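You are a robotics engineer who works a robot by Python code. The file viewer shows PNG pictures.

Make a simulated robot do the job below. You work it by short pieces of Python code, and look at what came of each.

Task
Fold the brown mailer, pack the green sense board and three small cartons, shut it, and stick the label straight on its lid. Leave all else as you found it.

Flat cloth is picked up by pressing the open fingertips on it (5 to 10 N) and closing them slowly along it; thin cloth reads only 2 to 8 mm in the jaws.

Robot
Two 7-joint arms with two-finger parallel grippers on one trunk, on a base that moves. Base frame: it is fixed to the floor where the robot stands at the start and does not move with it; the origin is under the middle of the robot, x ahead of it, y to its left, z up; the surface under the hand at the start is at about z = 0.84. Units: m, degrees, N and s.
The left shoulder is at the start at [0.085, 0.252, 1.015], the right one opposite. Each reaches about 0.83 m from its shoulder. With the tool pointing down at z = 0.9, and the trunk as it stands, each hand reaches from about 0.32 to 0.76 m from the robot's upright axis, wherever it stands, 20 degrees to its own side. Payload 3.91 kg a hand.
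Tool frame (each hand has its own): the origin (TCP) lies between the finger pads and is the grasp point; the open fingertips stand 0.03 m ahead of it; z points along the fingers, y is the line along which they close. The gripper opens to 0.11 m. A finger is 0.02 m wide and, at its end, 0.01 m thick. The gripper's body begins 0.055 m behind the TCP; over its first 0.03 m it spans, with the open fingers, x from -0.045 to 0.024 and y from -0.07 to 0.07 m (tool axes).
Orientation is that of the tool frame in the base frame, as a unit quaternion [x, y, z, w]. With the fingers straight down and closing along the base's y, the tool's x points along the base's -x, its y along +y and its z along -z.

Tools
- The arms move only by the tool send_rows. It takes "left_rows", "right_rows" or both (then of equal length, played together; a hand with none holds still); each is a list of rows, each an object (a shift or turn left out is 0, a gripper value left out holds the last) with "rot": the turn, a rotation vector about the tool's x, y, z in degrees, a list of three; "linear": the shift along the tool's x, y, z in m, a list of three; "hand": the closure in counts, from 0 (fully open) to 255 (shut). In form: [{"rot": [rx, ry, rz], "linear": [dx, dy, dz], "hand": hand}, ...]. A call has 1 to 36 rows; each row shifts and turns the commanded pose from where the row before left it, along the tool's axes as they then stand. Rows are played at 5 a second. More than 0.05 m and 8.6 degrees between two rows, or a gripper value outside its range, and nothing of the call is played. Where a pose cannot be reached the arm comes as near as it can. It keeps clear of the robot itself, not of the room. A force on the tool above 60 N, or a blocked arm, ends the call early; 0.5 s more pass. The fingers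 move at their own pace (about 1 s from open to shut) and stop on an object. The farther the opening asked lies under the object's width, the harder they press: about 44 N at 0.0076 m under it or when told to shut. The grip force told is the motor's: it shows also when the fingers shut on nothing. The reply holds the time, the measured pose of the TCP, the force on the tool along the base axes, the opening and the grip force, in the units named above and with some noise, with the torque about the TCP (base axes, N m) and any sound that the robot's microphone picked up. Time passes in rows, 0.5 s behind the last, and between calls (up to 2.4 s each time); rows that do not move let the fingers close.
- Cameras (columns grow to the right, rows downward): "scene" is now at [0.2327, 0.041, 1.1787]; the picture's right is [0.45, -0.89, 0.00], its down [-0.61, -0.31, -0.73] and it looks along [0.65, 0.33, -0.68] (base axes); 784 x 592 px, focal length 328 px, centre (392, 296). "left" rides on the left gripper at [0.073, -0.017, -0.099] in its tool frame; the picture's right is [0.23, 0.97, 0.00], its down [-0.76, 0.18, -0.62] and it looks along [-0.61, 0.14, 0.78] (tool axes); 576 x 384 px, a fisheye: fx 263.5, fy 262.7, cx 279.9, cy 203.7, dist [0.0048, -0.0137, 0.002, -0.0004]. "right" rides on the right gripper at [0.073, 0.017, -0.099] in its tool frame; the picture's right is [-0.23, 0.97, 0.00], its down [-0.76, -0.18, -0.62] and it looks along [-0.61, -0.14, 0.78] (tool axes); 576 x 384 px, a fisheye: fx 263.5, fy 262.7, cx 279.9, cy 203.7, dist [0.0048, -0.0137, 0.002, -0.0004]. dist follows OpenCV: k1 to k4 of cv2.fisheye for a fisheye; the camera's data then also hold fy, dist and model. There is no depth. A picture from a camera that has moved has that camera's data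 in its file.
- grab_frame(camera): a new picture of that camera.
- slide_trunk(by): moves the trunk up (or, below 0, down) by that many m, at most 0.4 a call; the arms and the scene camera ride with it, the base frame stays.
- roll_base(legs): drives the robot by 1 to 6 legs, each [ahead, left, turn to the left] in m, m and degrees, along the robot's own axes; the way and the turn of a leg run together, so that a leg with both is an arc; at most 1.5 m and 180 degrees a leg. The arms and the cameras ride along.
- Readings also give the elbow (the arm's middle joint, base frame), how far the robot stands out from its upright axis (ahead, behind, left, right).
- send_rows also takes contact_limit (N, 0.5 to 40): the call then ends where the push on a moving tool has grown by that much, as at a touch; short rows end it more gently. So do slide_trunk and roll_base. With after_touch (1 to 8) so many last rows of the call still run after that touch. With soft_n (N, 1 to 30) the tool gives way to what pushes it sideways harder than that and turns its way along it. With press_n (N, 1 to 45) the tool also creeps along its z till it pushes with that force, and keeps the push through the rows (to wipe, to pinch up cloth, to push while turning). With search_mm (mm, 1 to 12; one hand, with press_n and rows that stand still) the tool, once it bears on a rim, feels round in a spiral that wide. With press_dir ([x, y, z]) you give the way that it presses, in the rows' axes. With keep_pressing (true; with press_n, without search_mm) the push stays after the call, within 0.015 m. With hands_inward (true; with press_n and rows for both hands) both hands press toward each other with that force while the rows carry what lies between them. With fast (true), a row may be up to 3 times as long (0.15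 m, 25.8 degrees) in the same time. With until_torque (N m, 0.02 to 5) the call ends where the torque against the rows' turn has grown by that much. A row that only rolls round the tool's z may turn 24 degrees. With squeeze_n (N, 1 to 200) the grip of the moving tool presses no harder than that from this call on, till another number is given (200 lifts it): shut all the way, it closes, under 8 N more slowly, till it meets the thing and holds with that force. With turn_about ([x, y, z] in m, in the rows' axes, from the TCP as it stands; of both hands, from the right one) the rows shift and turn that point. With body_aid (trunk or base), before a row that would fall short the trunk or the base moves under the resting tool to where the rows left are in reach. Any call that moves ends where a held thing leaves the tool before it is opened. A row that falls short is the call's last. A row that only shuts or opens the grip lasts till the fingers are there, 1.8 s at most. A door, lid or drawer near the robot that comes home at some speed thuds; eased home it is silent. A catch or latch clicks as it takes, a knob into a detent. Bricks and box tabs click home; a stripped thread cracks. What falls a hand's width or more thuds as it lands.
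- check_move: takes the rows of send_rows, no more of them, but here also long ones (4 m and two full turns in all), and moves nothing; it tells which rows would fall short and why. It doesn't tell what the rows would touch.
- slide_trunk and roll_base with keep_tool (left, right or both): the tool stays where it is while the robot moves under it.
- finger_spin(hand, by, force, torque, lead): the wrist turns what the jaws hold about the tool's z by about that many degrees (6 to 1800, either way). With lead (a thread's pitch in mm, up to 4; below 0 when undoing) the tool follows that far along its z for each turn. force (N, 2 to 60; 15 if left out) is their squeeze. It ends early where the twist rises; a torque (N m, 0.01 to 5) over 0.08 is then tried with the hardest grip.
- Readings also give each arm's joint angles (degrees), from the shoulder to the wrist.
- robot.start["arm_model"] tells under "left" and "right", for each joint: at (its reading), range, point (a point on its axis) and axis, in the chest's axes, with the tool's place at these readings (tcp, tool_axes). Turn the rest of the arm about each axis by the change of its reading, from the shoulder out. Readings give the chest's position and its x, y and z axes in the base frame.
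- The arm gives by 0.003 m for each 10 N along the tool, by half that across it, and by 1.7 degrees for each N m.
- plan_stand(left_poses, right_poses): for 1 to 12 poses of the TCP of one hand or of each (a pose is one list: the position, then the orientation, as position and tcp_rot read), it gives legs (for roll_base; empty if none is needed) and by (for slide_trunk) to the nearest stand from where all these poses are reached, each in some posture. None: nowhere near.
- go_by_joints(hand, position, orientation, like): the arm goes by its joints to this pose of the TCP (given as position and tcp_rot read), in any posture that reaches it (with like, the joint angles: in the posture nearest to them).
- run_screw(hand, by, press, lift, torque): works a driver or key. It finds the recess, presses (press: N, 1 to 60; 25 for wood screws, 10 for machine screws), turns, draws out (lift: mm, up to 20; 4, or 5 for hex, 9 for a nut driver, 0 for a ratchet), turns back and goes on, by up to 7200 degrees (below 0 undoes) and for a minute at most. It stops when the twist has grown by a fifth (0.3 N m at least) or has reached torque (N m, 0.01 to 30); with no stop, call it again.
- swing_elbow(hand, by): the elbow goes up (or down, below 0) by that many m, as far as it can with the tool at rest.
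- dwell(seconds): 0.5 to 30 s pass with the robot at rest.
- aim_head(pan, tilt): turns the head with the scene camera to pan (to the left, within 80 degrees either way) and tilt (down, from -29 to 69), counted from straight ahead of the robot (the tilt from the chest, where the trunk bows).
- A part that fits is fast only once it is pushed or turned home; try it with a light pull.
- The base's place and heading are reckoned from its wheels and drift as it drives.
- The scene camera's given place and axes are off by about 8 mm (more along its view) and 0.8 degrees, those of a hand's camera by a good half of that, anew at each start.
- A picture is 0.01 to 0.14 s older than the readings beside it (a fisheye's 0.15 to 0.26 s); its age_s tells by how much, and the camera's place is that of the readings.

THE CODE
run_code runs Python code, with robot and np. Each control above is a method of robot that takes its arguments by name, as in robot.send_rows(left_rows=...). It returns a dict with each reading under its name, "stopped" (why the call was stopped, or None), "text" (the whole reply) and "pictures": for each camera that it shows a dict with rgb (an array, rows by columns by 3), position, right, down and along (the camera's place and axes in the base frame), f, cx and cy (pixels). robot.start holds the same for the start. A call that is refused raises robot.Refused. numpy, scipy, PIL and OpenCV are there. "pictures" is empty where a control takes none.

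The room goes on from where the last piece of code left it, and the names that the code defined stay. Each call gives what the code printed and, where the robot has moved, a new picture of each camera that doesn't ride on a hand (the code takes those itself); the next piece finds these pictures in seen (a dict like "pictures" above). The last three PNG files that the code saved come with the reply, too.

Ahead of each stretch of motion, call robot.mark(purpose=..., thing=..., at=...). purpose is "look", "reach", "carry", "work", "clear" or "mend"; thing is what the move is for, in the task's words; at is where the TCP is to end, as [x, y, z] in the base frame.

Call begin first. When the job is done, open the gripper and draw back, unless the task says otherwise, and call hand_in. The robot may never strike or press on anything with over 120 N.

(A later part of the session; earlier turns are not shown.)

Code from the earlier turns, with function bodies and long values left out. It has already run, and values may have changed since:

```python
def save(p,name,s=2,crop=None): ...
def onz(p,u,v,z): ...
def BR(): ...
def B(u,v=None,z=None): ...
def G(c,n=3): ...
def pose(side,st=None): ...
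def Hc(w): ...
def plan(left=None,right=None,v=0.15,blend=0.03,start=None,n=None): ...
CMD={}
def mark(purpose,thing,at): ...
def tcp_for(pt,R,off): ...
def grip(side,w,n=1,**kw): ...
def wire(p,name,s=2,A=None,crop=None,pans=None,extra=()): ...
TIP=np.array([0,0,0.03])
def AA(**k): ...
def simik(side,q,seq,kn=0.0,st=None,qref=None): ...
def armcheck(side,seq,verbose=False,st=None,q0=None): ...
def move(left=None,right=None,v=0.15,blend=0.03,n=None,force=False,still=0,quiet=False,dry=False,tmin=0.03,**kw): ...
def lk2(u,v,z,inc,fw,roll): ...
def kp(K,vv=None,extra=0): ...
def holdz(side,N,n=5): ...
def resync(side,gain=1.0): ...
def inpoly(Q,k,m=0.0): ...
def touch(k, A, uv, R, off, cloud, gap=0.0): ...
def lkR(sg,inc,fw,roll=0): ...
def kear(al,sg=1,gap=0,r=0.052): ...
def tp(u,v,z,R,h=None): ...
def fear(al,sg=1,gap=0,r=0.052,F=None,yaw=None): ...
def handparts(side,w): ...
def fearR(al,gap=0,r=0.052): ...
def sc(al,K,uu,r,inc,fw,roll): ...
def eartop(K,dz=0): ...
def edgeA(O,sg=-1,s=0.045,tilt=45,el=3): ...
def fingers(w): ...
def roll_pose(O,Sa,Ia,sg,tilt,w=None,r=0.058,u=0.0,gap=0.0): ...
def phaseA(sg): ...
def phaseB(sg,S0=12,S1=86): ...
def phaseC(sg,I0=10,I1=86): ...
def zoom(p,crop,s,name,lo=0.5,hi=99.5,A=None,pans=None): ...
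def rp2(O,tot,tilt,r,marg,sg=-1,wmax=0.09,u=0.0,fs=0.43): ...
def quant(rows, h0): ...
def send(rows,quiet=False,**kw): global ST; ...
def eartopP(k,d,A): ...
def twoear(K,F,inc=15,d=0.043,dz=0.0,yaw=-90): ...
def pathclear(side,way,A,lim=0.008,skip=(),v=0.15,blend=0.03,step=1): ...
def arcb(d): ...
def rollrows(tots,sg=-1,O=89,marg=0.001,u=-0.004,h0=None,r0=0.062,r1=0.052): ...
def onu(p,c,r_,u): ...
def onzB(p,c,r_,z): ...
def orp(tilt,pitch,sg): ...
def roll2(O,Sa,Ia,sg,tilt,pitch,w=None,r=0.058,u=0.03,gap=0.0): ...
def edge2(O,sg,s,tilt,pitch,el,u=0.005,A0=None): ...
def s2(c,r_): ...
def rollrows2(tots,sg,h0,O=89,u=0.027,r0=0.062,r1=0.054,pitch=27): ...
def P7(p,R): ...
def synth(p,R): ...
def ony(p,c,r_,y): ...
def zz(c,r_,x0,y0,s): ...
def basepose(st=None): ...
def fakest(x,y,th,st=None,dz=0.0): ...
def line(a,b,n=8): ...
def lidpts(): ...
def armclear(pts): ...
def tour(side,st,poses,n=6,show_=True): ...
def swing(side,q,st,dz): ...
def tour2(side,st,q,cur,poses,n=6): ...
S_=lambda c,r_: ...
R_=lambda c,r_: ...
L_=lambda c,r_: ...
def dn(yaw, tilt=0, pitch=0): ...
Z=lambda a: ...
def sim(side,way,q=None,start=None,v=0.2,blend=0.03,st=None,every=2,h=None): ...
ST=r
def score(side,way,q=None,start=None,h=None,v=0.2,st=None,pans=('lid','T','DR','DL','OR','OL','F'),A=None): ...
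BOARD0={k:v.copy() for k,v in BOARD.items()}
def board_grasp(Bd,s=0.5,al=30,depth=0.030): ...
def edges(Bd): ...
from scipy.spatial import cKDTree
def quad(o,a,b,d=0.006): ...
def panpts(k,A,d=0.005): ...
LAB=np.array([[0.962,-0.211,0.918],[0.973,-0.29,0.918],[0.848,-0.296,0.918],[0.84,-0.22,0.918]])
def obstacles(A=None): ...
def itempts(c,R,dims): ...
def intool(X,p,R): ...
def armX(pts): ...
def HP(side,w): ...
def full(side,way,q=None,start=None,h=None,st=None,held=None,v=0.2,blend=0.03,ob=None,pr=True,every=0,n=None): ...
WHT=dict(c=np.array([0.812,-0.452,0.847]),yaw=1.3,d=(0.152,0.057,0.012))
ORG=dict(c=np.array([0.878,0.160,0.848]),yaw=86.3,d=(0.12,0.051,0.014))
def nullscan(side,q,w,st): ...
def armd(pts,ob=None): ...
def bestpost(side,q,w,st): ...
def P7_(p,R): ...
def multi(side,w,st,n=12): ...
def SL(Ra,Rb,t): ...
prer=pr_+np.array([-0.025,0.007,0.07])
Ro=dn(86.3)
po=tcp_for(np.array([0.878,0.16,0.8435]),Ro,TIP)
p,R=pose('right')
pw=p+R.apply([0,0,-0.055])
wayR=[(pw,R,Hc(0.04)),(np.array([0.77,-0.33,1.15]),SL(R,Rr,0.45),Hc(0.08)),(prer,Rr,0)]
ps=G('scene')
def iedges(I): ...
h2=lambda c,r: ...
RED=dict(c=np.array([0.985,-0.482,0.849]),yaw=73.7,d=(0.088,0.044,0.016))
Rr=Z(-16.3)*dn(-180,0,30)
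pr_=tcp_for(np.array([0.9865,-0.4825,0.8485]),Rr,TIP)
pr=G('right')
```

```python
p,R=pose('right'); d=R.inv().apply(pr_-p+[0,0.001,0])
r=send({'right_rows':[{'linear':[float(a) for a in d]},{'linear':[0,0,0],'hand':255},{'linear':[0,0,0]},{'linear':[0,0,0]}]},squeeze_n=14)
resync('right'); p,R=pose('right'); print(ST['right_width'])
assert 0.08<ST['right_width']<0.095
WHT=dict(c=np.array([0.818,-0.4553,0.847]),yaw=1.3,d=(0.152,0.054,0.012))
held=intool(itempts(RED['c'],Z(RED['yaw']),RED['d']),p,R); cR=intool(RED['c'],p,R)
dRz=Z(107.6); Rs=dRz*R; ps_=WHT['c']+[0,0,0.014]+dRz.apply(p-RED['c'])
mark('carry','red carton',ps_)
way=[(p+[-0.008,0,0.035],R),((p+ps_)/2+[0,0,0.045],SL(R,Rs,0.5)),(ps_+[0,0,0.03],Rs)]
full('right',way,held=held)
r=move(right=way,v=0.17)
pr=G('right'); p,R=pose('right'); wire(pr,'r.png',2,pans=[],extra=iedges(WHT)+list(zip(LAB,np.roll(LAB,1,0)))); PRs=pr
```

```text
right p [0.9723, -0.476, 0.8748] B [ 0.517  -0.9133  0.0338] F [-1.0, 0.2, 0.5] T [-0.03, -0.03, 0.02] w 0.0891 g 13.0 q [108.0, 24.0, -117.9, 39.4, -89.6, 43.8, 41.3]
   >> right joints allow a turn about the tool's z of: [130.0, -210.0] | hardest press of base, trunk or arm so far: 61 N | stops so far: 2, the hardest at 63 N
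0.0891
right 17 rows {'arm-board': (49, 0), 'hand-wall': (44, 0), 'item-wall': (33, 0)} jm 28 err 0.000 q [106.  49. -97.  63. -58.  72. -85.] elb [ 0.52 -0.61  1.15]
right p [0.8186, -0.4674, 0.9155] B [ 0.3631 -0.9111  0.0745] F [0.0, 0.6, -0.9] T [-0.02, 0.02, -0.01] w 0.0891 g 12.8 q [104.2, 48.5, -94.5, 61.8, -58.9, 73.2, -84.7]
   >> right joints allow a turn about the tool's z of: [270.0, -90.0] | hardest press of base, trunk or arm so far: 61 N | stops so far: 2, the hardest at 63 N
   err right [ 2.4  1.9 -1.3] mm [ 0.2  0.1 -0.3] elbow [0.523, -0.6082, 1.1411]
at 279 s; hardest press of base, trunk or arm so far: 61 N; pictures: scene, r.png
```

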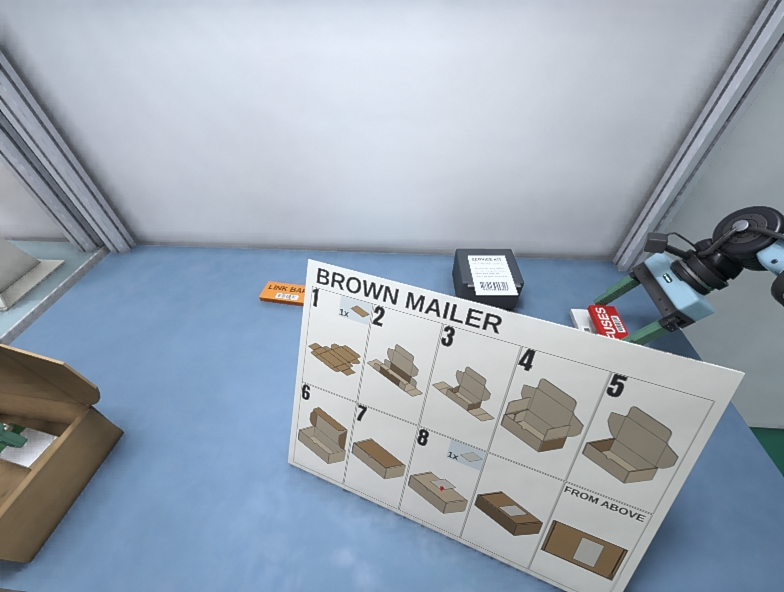

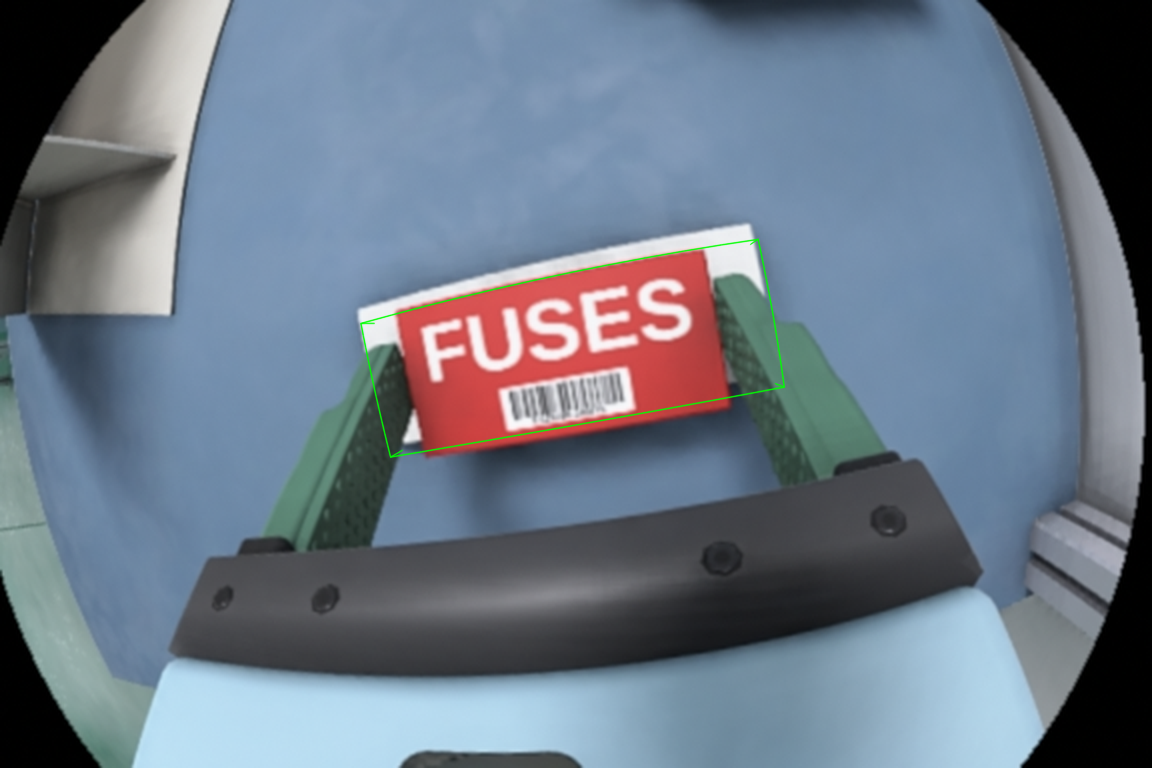

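```python
C=np.array([onz(pr,*h2(*a),0.853) for a in[(358,309),(751,224)]]); e=C[1]-C[0]; print(C.round(4),np.linalg.norm(e),np.degrees(np.arctan2(e[1],e[0])))
yw=np.degrees(np.arctan2(e[1],e[0])); WHT=dict(c=C.mean(0)+Z(yw).apply([0,-0.027,-0.006]),yaw=yw,d=(np.linalg.norm(e),0.054,0.012)); print(WHT)
p,R=pose('right'); C=np.array([onz(pr,*h2(*a),(p+R.apply(cR))[2]+0.008) for a in[(396,312),(705,249),(731,408),(427,458)]]); cnow=C.mean(0)-[0,0,0.008]; print('red',cnow,p+R.apply(cR))
tgt=p+(WHT['c']+[0,0,0.014]-cnow); mark('carry','red carton',tgt)
r=move(right=[(tgt+[0,0,0.010],R),(tgt+[0,0,-0.004],R)],v=0.05,blend=0.008,contact_limit=3)
print(r['stopped'],tgt)
pr=G('right'); wire(pr,'r.png',2,pans=[],extra=iedges(WHT))
```

```text
[[ 0.7414 -0.4244  0.853 ]
 [ 0.892  -0.4209  0.853 ]] 0.15068534506991307 1.3334047686942685
{'c': array([ 0.8173, -0.4496,  0.847 ]), 'yaw': np.float64(1.3334047686942685), 'd': (np.float64(0.15068534506991307), 0.054, 0.012)}
red [ 0.8215 -0.4557  0.8898] [ 0.8205 -0.4534  0.8898]
STOPPED: stopped in row 5 (right hand): the force on the tool changed by as much as was asked; the commanded pose now lies on the row's line, as far along as the tool got
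right p [0.8141, -0.4628, 0.8874] B [ 0.3584 -0.9067  0.0464] F [-0.5, 0.5, 0.1] T [0.0, -0.04, -0.02] w 0.0891 g 12.7 q [102.5, 47.9, -96.9, 61.7, -57.6, 69.5, -86.1]
   >> right joints allow a turn about the tool's z of: [270.0, -90.0] | hardest press of base, trunk or arm so far: 61 N | stops so far: 2, the hardest at 63 N | stopped in row 5 (right hand): the force on the tool changed by as much as was asked; the commanded pose now lies on the row's line, as far along as the tool got
   err right [-0.3 -1.4  4.7] mm [ 0.1 -0.1 -0. ] elbow [0.5254, -0.6064, 1.1357]
stopped in row 5 (right hand): the force on the tool changed by as much as was asked; the commanded pose now lies on the row's line, as far along as the tool got [ 0.8144 -0.4614  0.8867]
at 281 s; hardest press of base, trunk or arm so far: 61 N; pictures: scene, r.png
```

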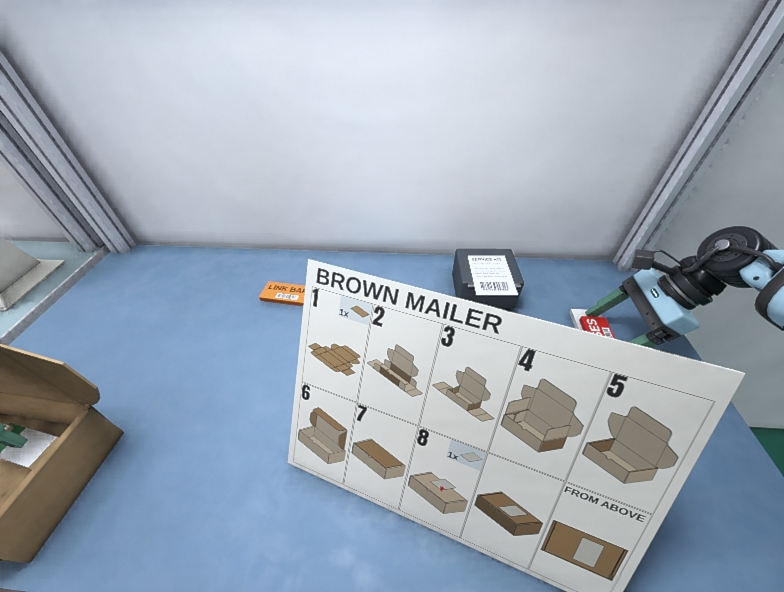

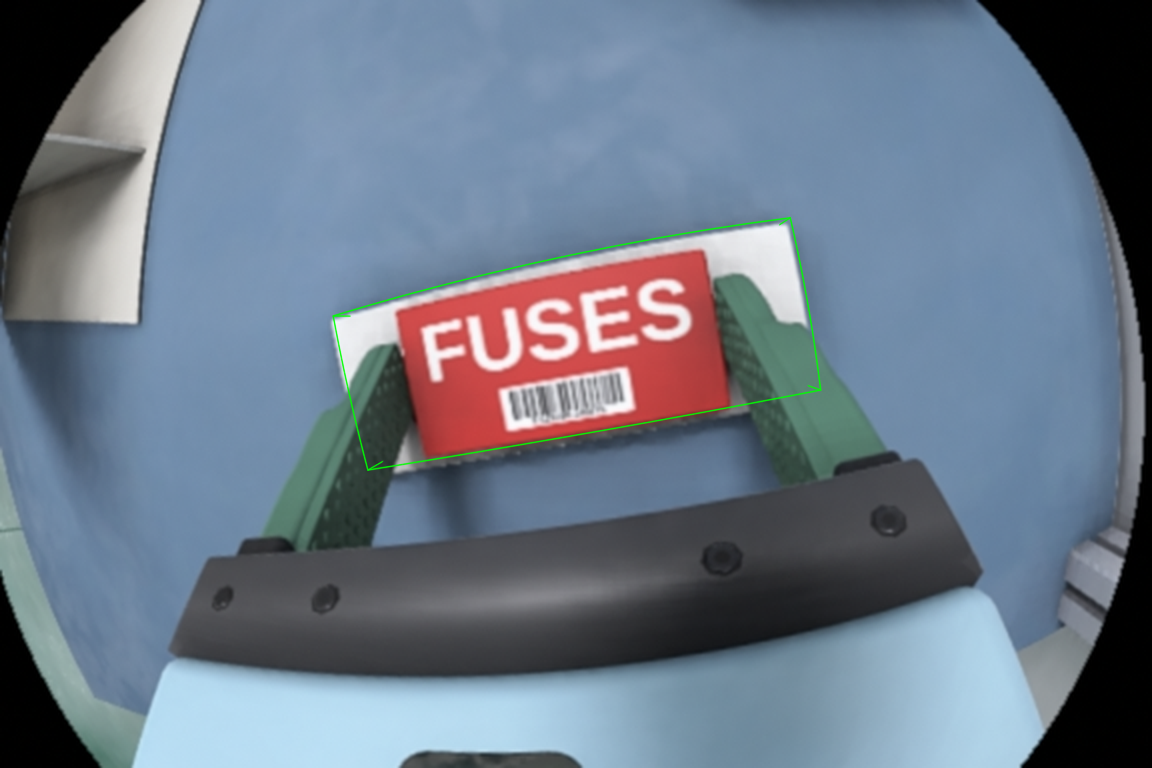

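```python
WHT=dict(c=np.array([0.8165,-0.4513,0.847]),yaw=1.3,d=(0.150,0.055,0.012)); RED=dict(c=WHT['c']+[0.001,0,0.014],yaw=1.3,d=(0.089,0.044,0.016))
p,R=pose('right'); Rw=Z(1.3)*dn(-180); pwh=tcp_for(np.array([WHT['c'][0],WHT['c'][1],0.8432]),Rw,TIP)
mark('clear','red carton',p+[0,-0.004,0.03]); grip('right',0.104,quiet=True); resync('right')
mark('reach','white carton',pwh)
way=[(p+[0,-0.003,0.03],R,Hc(0.104)),(pwh+[0,0,0.044],Rw,Hc(0.104)),(pwh,Rw,Hc(0.08))]
full('right',way,blend=0.015)
rows,seqs=plan(None,way,0.17,0.015,CMD); T=cKDTree(np.concatenate([itempts(I['c'],Z(I['yaw']),I['d']) for I in(RED,WHT)]))
print([int(1e3*T.query(w[0]+w[1].apply(HP('right',0.11*(1-w[2]/255))))[0].min()) for w in seqs['right']])
r=move(right=way,v=0.17,blend=0.015)
pr=G('right'); wire(pr,'r.png',2,pans=[],extra=iedges(WHT)+iedges(RED))
```

```text
right 16 rows {} jm 29 err 0.000 q [ 116.   39. -118.   71.  -79.   66.   29.] elb [ 0.56 -0.57  1.18]
[3, 11, 17, 15, 13, 13, 15, 16, 17, 19, 22, 25, 28, 31, 33, 34, 23, 14, 12]
right p [0.8179, -0.4507, 0.8729] B [ 0.3617 -0.8944  0.0319] F [0.4, -0.5, -1.0] T [0.01, -0.02, -0.01] w 0.0892 g 0.0 q [113.9, 39.4, -115.0, 71.0, -80.7, 68.0, 29.2]
   >> right joints allow a turn about the tool's z of: [140.0, -200.0] | hardest press of base, trunk or arm so far: 61 N | stops so far: 2, the hardest at 63 N
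   err right [ 1.4  0.7 -0.3] mm [-0.1 -0.  -0. ] elbow [0.5562, -0.5669, 1.1734]
at 286 s; hardest press of base, trunk or arm so far: 61 N; pictures: scene, r.png
```

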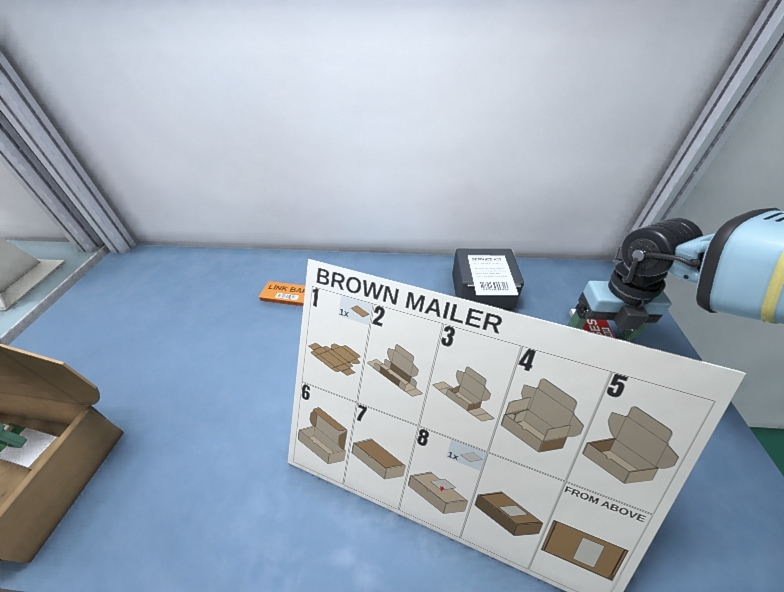

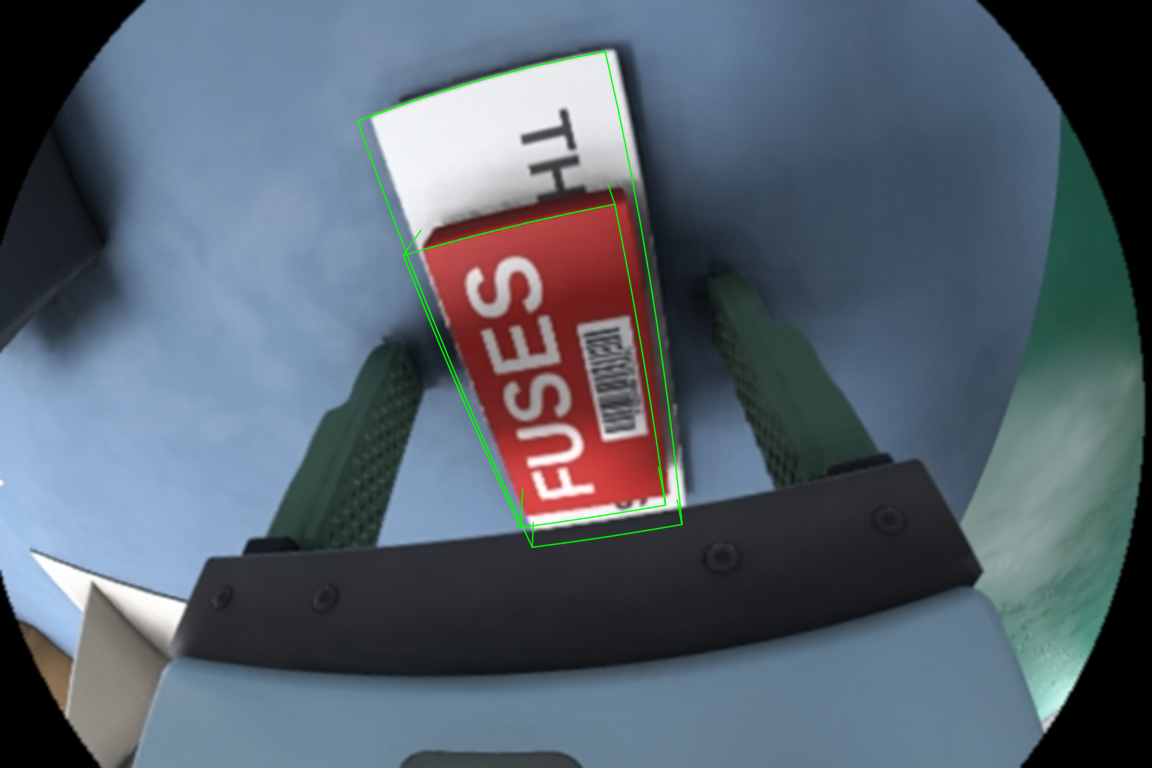

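```python
r=send({'right_rows':[{'linear':[0,0.003,0]},{'linear':[0,0,0],'hand':255},{'linear':[0,0,0]},{'linear':[0,0,0]}]},squeeze_n=18)
resync('right'); p,R=pose('right')
WHT['c'][1]=p[1]; RED['c'][1]=p[1]-0.001
heldR=intool(np.concatenate([itempts(I['c'],Z(I['yaw']),I['d']) for I in(RED,WHT)]),p,R); cW=intool(WHT['c'],p,R); print(cW)
pl=G('left'); wire(pl,'l.png',2)
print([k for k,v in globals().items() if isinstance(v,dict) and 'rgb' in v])
pr=G('right'); wire(pr,'r.png',2,pans=[],extra=iedges(WHT)+iedges(RED))
```

```text
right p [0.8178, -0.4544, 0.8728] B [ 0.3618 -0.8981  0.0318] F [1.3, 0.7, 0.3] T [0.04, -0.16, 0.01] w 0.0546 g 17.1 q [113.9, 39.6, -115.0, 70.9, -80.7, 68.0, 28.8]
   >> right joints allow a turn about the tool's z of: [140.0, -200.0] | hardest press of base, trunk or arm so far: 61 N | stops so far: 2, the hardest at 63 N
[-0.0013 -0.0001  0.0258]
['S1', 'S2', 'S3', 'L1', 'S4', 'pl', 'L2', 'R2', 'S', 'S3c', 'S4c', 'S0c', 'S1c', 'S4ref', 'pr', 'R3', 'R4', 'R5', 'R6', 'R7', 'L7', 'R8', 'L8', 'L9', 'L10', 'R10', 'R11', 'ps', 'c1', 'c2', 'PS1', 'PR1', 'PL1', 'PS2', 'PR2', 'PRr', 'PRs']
at 288 s; hardest press of base, trunk or arm so far: 61 N; pictures: scene, l.png, r.png
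```

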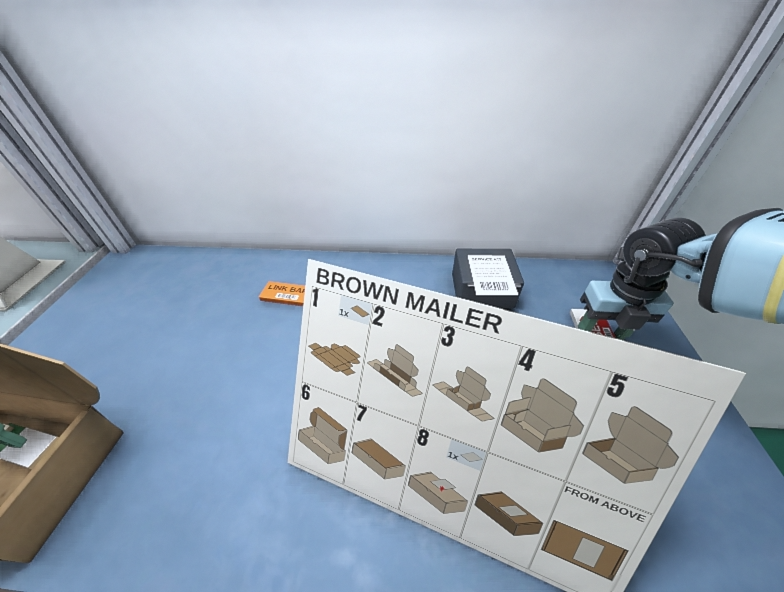

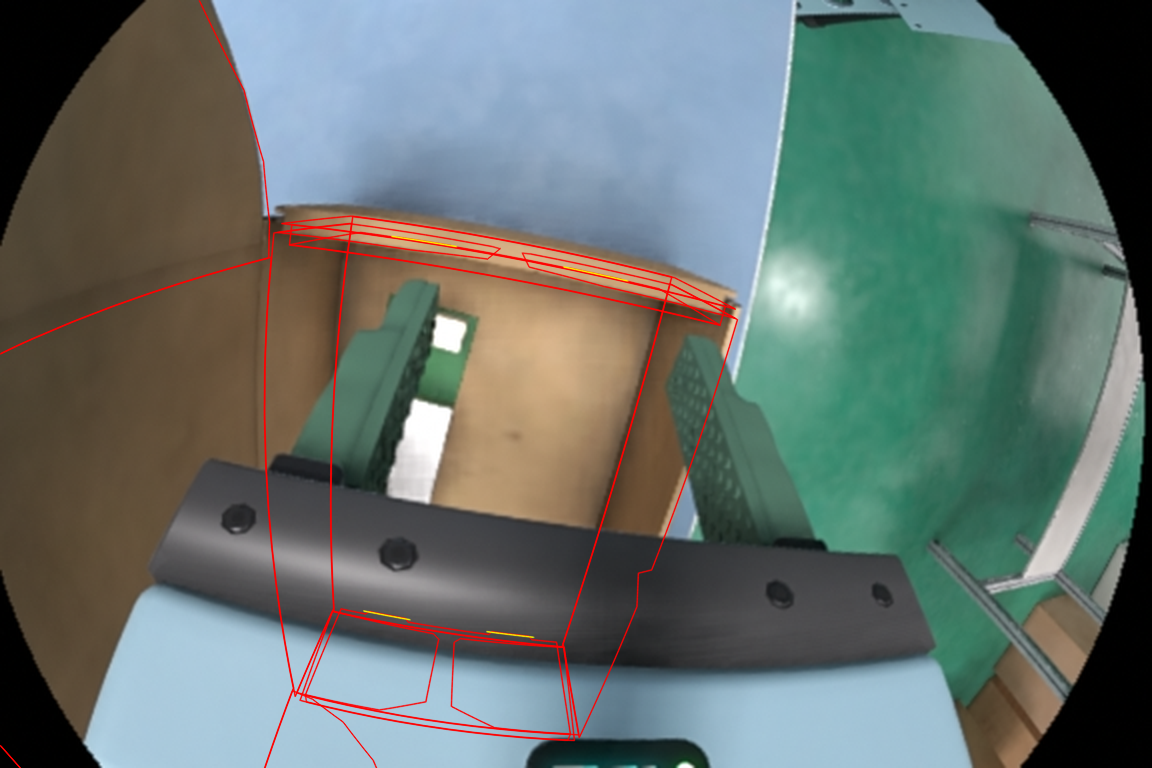

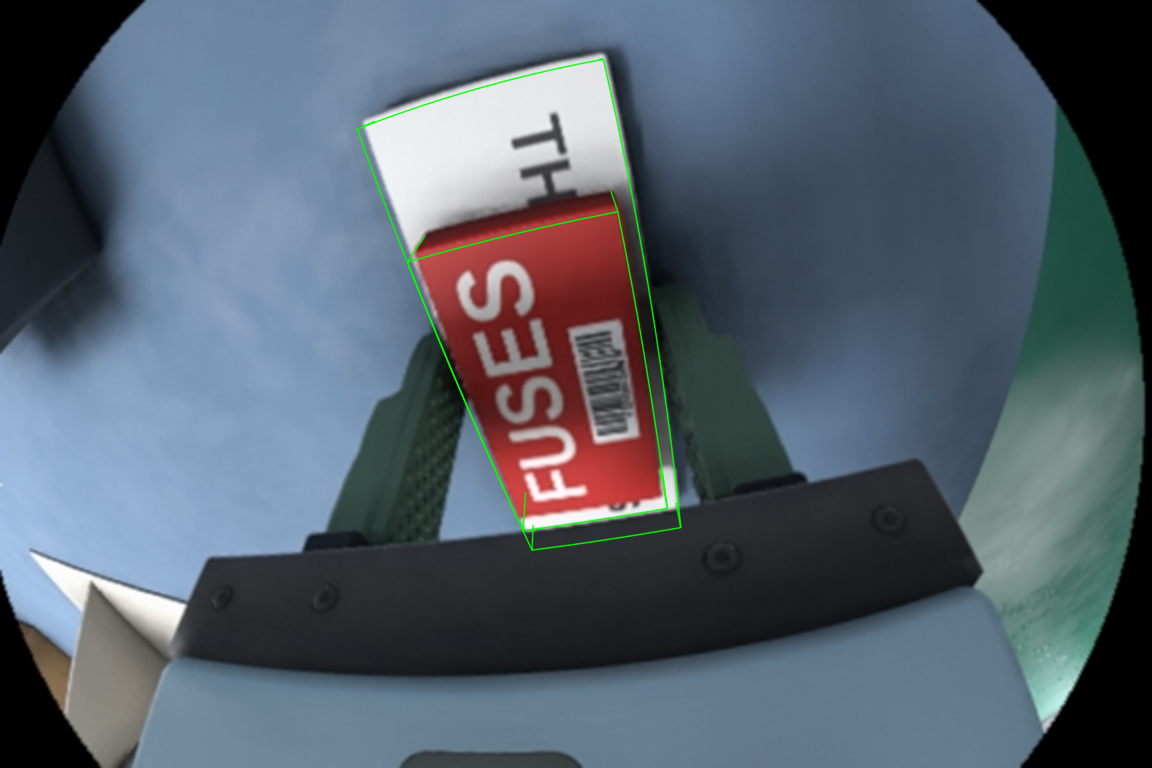

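```python
print('rack leg',onz(pl,*h2(932,542),0).round(2),onz(pl,*h2(1032,220),0).round(2),onz(pl,*h2(958,705),0).round(2))
p,R=pose('right'); Rc=dn(-90); pc=np.array([0.645,-0.49,1.165])
wayR=[(p+[0,0,0.05],R),(np.array([0.76,-0.48,1.04]),SL(R,Rc,0.4)),(pc,Rc)]
qR,_,_,_=full('right',wayR,held=heldR,blend=0.05)
preo=po+[-0.012,-0.005,0.075]
wayL=[(np.array([0.475,0.28,1.07]),dn(88,22),Hc(0.085)),(np.array([0.64,0.135,1.14]),dn(88,12)),(np.array([0.79,0.135,1.07]),dn(88,4)),(preo,Ro)]
qL,_,_,_=full('left',wayL,blend=0.06)
qL,_,_,_=full('left',[(po,Ro)],q=qL,start=(preo,Ro),h=Hc(0.085))
heldL=intool(itempts(ORG['c'],Z(ORG['yaw']),ORG['d']),po,Ro); pcl=np.array([0.665,0.14,1.165])
qL,_,_,_=full('left',[(po+[-0.01,0,0.06],Ro),(np.array([0.79,0.135,1.07]),Ro),(pcl,dn(90))],q=qL,start=(po,Ro),h=Hc(0.05),held=heldL,blend=0.05)
def carry_to(st,p,R,st0=None):
    b=basepose(st0 or ST); b1=basepose(st); Q=Z(b1[2]-b[2]); return Q.apply(p-[b[0],b[1],0])+[b1[0],b1[1],0],Q*R
for (x,y,th) in[(0.03,0.44,-2),(0.0,0.44,-2),(0.07,0.44,-2)]:
    st=fakest(x,y,th); print(x,y,th)
    Rb=BR()*dn(-90); full('right',[(B(-0.045,-0.16,0.22),Rb),(B(-0.036,-0.01,0.15),Rb),(B(-0.032,0,0.036),Rb)],q=qR,start=carry_to(st,pc,Rc),st=st,h=Hc(0.055),held=heldR,blend=0.05)
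    Rb=BR()*dn(90); full('left',[(B(-0.055,0.12,0.29),Rb),(B(-0.045,0.0,0.24),Rb),(B(-0.032,0,0.065),Rb)],q=qL,start=carry_to(st,pcl,dn(90)),st=st,h=Hc(0.05),held=heldL,blend=0.05)
```

```text
rack leg [-1.03  1.04  0.  ] [-0.99 -0.08  0.  ] [-2.24  2.21  0.  ]
right 15 rows {'item-board': (58, 14)} jm 10 err 0.000 q [ 148.   67. -102.  109.  -70.  105.  -46.] elb [ 0.42 -0.68  1.27]
left 21 rows {'arm-lid': (32, 17), 'hand-lid': (22, 5), 'hand-tray': (33, 0)} jm 12 err 0.000 q [ 114.   28. -102.   54.   97.  -82.  111.] elb [0.58 0.25 1.18]
left 3 rows {'arm-lid': (44, 2)} jm 35 err 0.000 q [ 106.   22. -102.   41.   97.  -76.  104.] elb [0.58 0.22 1.14]
left 12 rows {'arm-lid': (31, 3)} jm 13 err 0.000 q [ 140.   52.  -94.  106.  111. -102.  145.] elb [0.47 0.37 1.28]
0.03 0.44 -2
right 18 rows {'arm-lid': (55, 17), 'hand-lid': (15, 17), 'hand-tray': (5, 17), 'item-tray': (19, 16)} jm 11 err 0.000 q [ 116.    3. -114.   91.  -86.   67.   -3.] elb [0.4  0.18 1.19]
left 14 rows {'arm-lid': (57, 13), 'item-lid': (45, 6), 'hand-lid': (44, 13), 'hand-tray': (8, 12), 'item-tray': (21, 11)} jm 0 err 0.000 q [ 134.    8. -131.  104.  107.  -50.  172.] elb [0.41 0.7  1.28]
0.0 0.44 -2
right 18 rows {'arm-lid': (55, 17), 'hand-lid': (15, 17), 'hand-tray': (5, 17), 'item-tray': (19, 16)} jm 11 err 0.000 q [ 115.    2. -113.   84.  -85.   68.   -9.] elb [0.37 0.19 1.18]
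left 14 rows {'arm-lid': (38, 13), 'item-lid': (46, 6), 'hand-lid': (44, 13), 'hand-tray': (8, 12), 'item-tray': (21, 11)} jm 2 err 0.000 q [ 116.   17. -109.   98.   91.  -72.  170.] elb [0.39 0.74 1.19]
0.07 0.44 -2
right 18 rows {'arm-lid': (47, 17), 'hand-lid': (15, 17), 'hand-tray': (5, 17), 'item-tray': (19, 16)} jm 11 err 0.000 q [ 118.    3. -115.  100.  -89.   65.    5.] elb [0.44 0.18 1.2 ]
left 14 rows {'arm-lid': (57, 13), 'item-lid': (44, 6), 'hand-lid': (44, 13), 'hand-tray': (8, 12), 'item-tray': (21, 11)} jm 0 err 0.000 q [ 147.   -4. -142.  112.  120.  -33.  172.] elb [0.42 0.64 1.35]
at 288 s; hardest press of base, trunk or arm so far: 61 N; pictures: none, as the robot has not moved
```

```python
mark('carry','white and red cartons',pc)
r=move(right=wayR,v=0.16,blend=0.05)
pr=G('right'); save(pr,'r.png',2)
```

```text
right p [0.6423, -0.49, 1.168] B [ 0.1879 -0.9409  0.327 ] F [0.2, 0.3, -2.5] T [0.02, 0.02, 0.01] w 0.0544 g 16.8 q [147.0, 66.9, -100.3, 109.1, -69.9, 105.9, -45.4]
   >> right joints allow a turn about the tool's z of: [220.0, -130.0] | hardest press of base, trunk or arm so far: 61 N | stops so far: 2, the hardest at 63 N
   err right [-2.7 -0.1  3. ] mm [-0.1  0.1  0.2] elbow [0.4136, -0.6742, 1.2617]
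at 292 s; hardest press of base, trunk or arm so far: 61 N; pictures: scene, r.png
```

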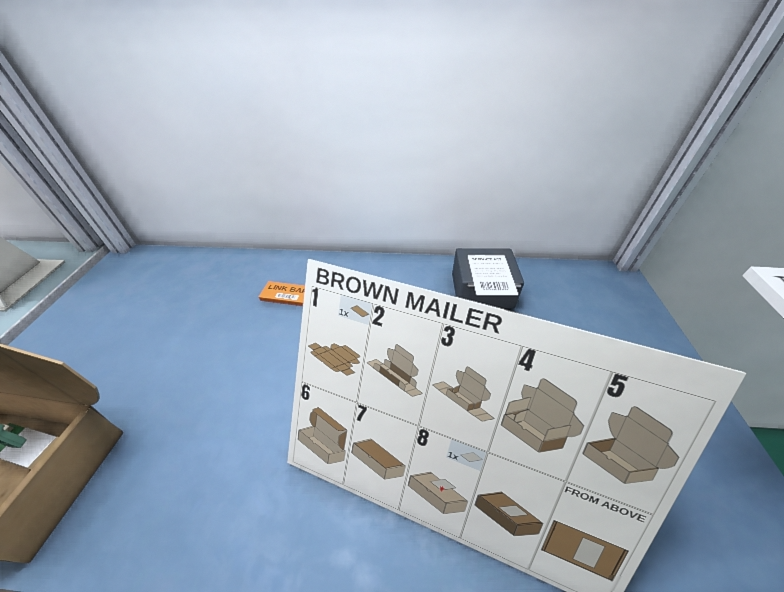

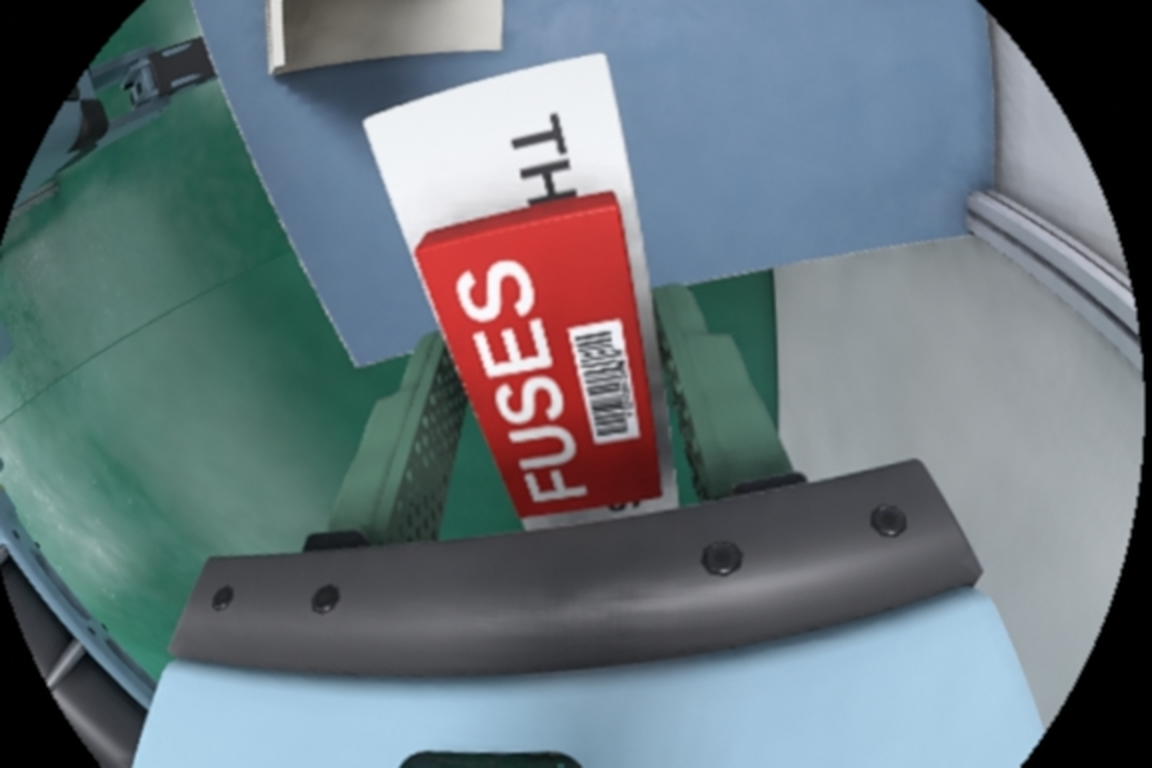

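```python
wayL=[(np.array([0.465,0.255,1.08]),dn(88,20),Hc(0.085)),(np.array([0.63,0.125,1.15]),dn(88,12)),(np.array([0.79,0.125,1.075]),dn(88,2)),(preo,Ro)]
full('left',wayL,blend=0.06)
mark('reach','orange carton',po)
r=move(left=wayL,v=0.2,blend=0.06)
pl=G('left'); wire(pl,'l.png',2,pans=[],extra=iedges(ORG)+list(zip(LAB,np.roll(LAB,1,0)))); PLo=pl
ps=G('scene'); wire(ps,'s.png',2,extra=iedges(ORG))
```

```text
left 22 rows {'arm-lid': (32, 18), 'hand-lid': (33, 0), 'hand-tray': (32, 0)} jm 7 err 0.000 q [ 113.   28. -101.   54.   97.  -82.  111.] elb [0.58 0.26 1.18]
left p [0.8644, 0.1567, 0.9497] B [ 0.3831 -0.2856  0.1087] F [0.2, 1.0, -0.2] T [-0.02, 0.0, 0.02] w 0.0854 g 0.0 q [113.8, 28.5, -101.3, 55.1, 97.0, -81.9, 111.3]
   >> left joints allow a turn about the tool's z of: [280.0, -60.0] | hardest press of base, trunk or arm so far: 61 N | stops so far: 2, the hardest at 63 N
   err left [-1.7  1.6  1.2] mm [-0.  -0.2 -0.1] elbow [0.574, 0.2611, 1.18]
at 297 s; hardest press of base, trunk or arm so far: 61 N; pictures: scene, l.png, s.png
```

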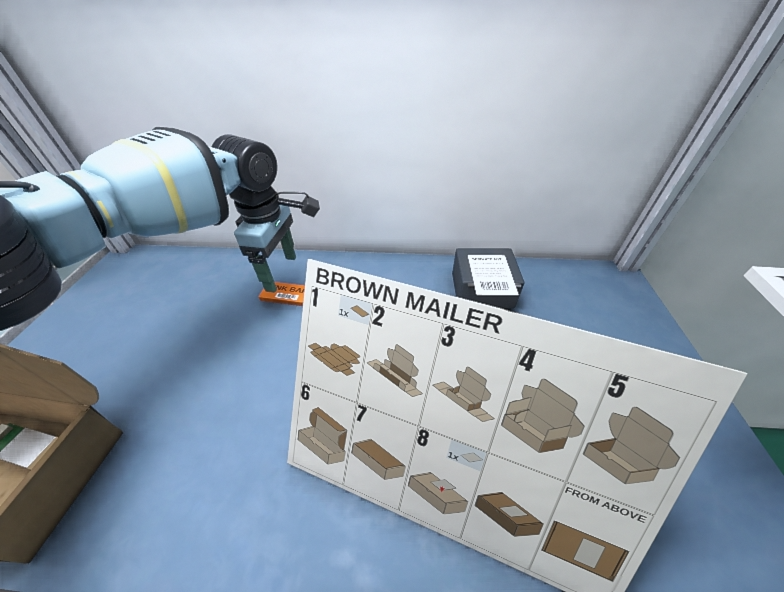

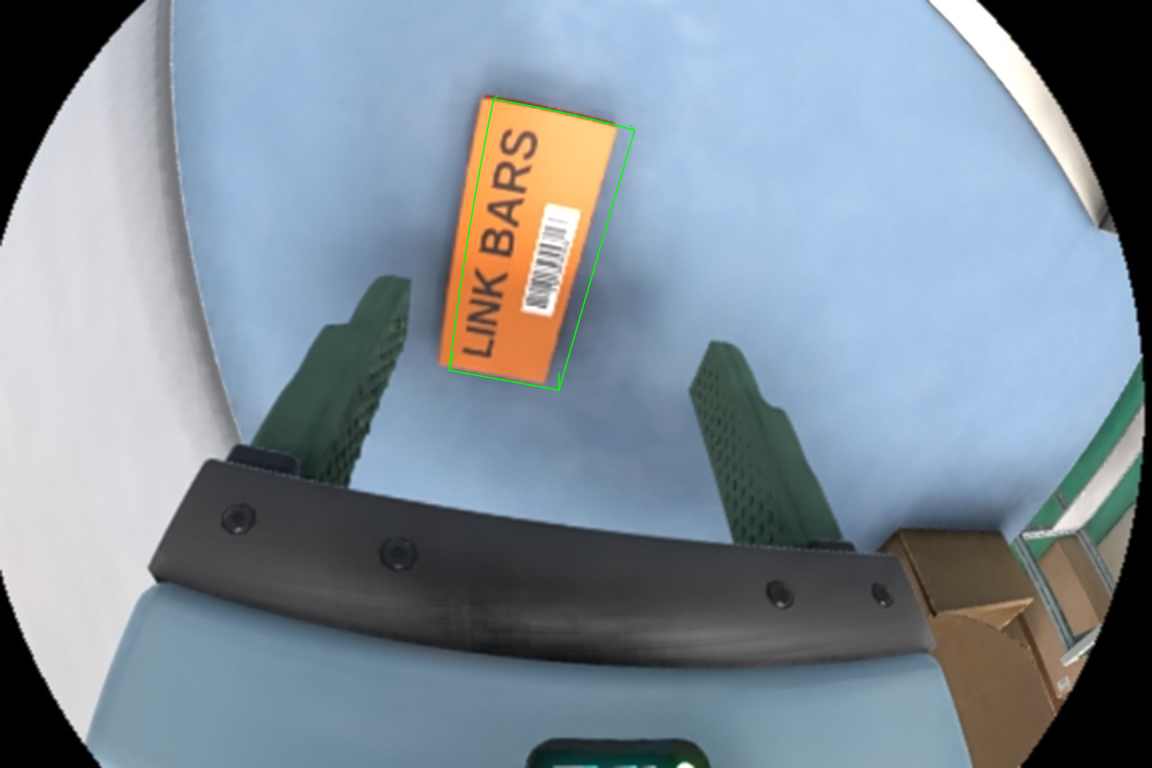

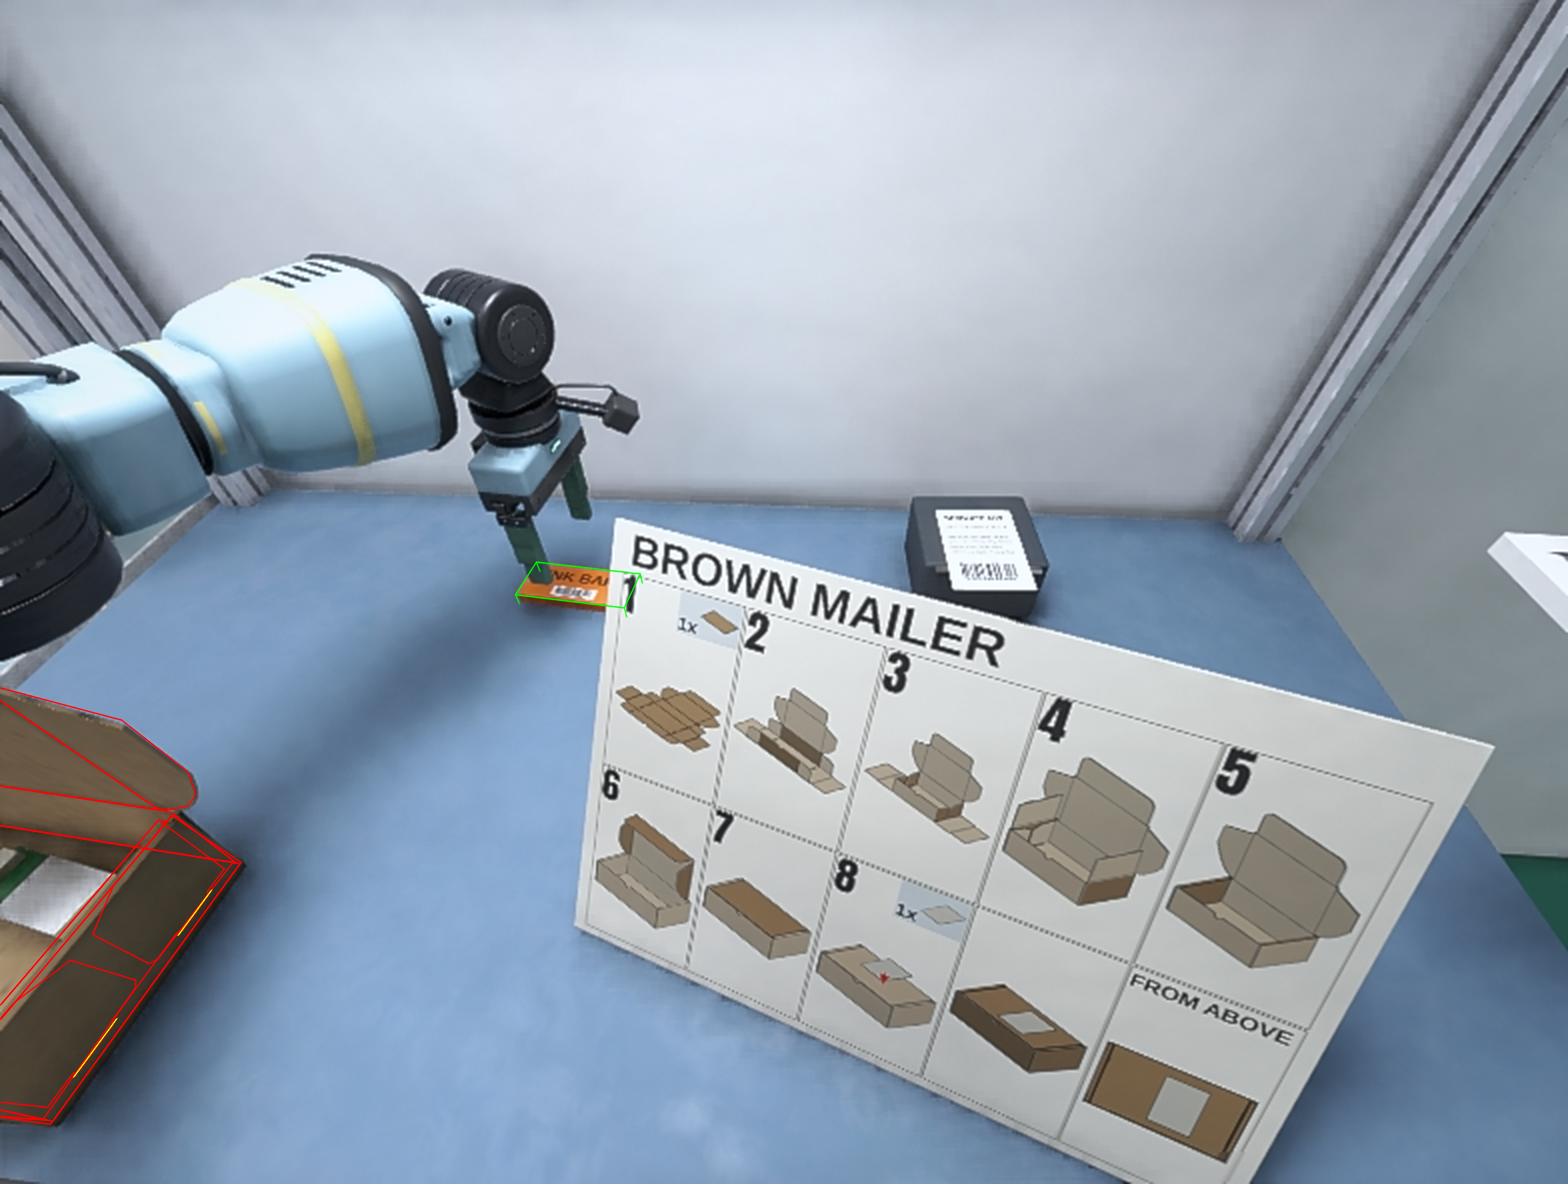

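```python
C=np.array([onz(pl,*h2(*a),0.855) for a in[(481,99),(617,125),(545,385),(439,364)]]); e=C[2]+C[3]-C[0]-C[1]
print(C.mean(0).round(4),[round(float(np.linalg.norm(C[i]-C[(i+1)%4])),4) for i in range(4)],np.degrees(np.arctan2(e[1],e[0])))
ORG=dict(c=np.r_[C.mean(0)[:2],0.848],yaw=np.degrees(np.arctan2(e[1],e[0])),d=(0.12,0.049,0.014))
Ro=dn(ORG['yaw']); po=tcp_for(np.r_[ORG['c'][:2],0.8438],Ro,TIP); mark('reach','orange carton',po)
way=[(po+[-0.003,0,0.03],Ro),(po,Ro)]; full('left',way)
r=move(left=way,v=0.1,blend=0.02)
pl=G('left'); wire(pl,'l.png',2,pans=[],extra=iedges(ORG))
```

```text
[0.8834 0.1589 0.855 ] [0.0488, 0.1188, 0.0491, 0.1168] 86.13495184914444
left 3 rows {'arm-lid': (44, 0)} jm 35 err 0.000 q [ 105.   21. -101.   38.   97.  -76.  103.] elb [0.59 0.22 1.13]
left p [0.8819, 0.159, 0.8711] B [ 0.4005 -0.2826  0.0301] F [-0.6, -0.2, 0.2] T [0.03, 0.02, -0.01] w 0.0854 g 0.0 q [104.7, 21.1, -99.7, 39.0, 95.1, -76.4, 103.2]
   >> left joints allow a turn about the tool's z of: [270.0, -70.0] | hardest press of base, trunk or arm so far: 61 N | stops so far: 2, the hardest at 63 N
   err left [-1.5  0.  -2.7] mm [-0.  -0.2  0.1] elbow [0.5869, 0.2189, 1.1306]
at 298 s; hardest press of base, trunk or arm so far: 61 N; pictures: scene, l.png
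```

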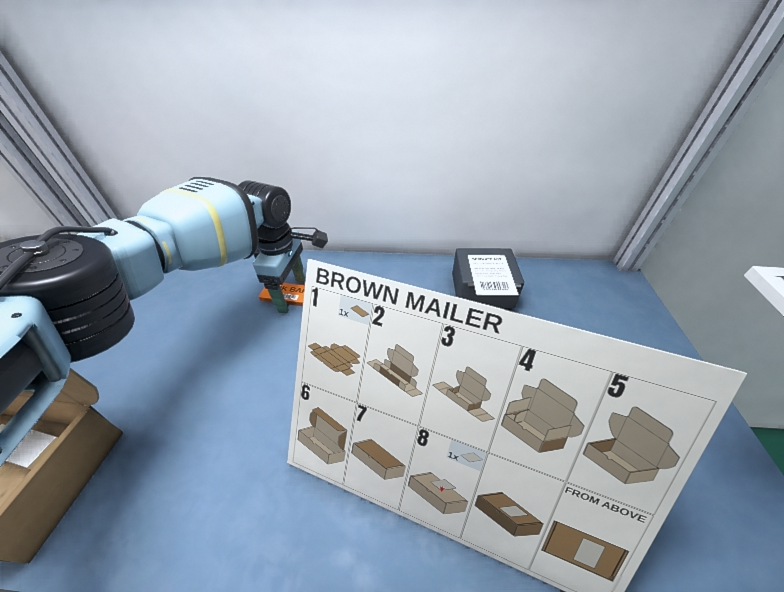

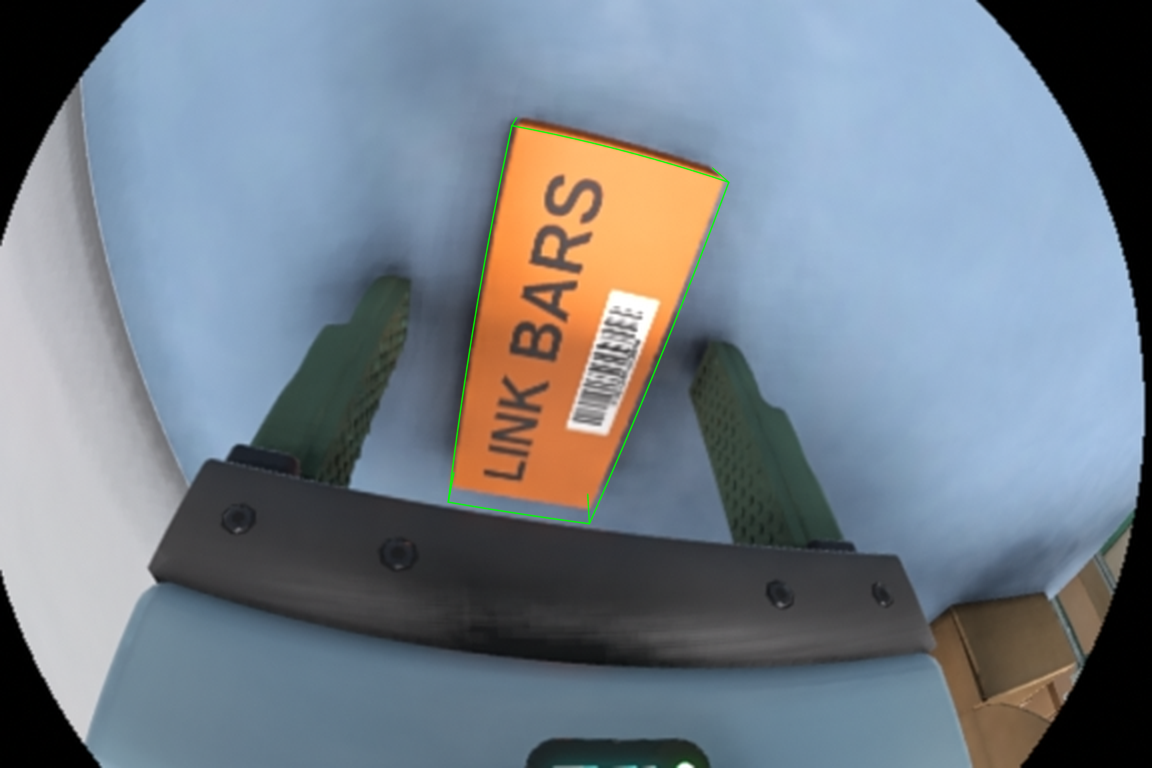

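```python
r=send({'left_rows':[{'linear':[0.001,-0.001,-0.002]},{'linear':[0,0,0],'hand':255},{'linear':[0,0,0]},{'linear':[0,0,0]}]},squeeze_n=16)
resync('left'); p,R=pose('left'); ORG['d']=(0.116,0.049,0.014); ORG['c'][1]-=0.002; ORG['c'][0]=p[0]
heldL=intool(itempts(ORG['c'],Z(ORG['yaw']),ORG['d']),p,R); cO=intool(ORG['c'],p,R); print(cO)
for t,vv in((0,0.0),(5,0.0),(0,-0.02)):
    Rb=BR()*dn(90,t)
    way=[(p+[-0.012,-0.005,0.07],R),(np.array([0.79,0.125,1.075]),dn(88,2)),(np.array([0.63,0.125,1.15]),dn(88,10)),(np.array([0.465,0.25,1.09]),dn(88,14)),(B(-0.04,vv-0.03,0.16),BR()*dn(90,t+4)),(B(-0.032,vv,0.12),Rb),(B(-0.032,vv,0.034),Rb)]
    full('left',way,held=heldL,blend=0.05)
```

```text
left p [0.8839, 0.1575, 0.874] B [ 0.4026 -0.284   0.033 ] F [0.5, 0.4, 0.0] T [0.01, 0.0, -0.02] w 0.0497 g 13.6 q [104.8, 20.7, -99.5, 38.5, 95.0, -76.9, 103.1]
   >> left joints allow a turn about the tool's z of: [270.0, -70.0] | hardest press of base, trunk or arm so far: 61 N | stops so far: 2, the hardest at 63 N
[ 0.0006 -0.      0.026 ]
left 30 rows {'arm-lid': (31, 5), 'item-board': (48, 10), 'item-lid': (37, 16), 'hand-lid': (43, 19), 'hand-tray': (10, 29), 'item-tray': (21, 29)} jm 5 err 0.000 q [ 124.  113. -118.  113.   79.  -76.   89.] elb [0.16 0.44 1.14]
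left 30 rows {'arm-lid': (31, 5), 'item-board': (48, 10), 'item-lid': (37, 16), 'hand-lid': (42, 19), 'hand-tray': (7, 29), 'item-tray': (21, 29)} jm 6 err 0.000 q [ 125.  113. -118.  110.   85.  -77.   85.] elb [0.17 0.44 1.14]
left 30 rows {'arm-lid': (31, 5), 'item-board': (48, 10), 'item-lid': (35, 16), 'hand-lid': (43, 19), 'item-tray': (21, 29), 'hand-tray': (10, 29)} jm 5 err 0.000 q [ 124.  114. -118.  117.   78.  -76.   93.] elb [0.16 0.44 1.14]
at 302 s; hardest press of base, trunk or arm so far: 61 N; pictures: scene
```

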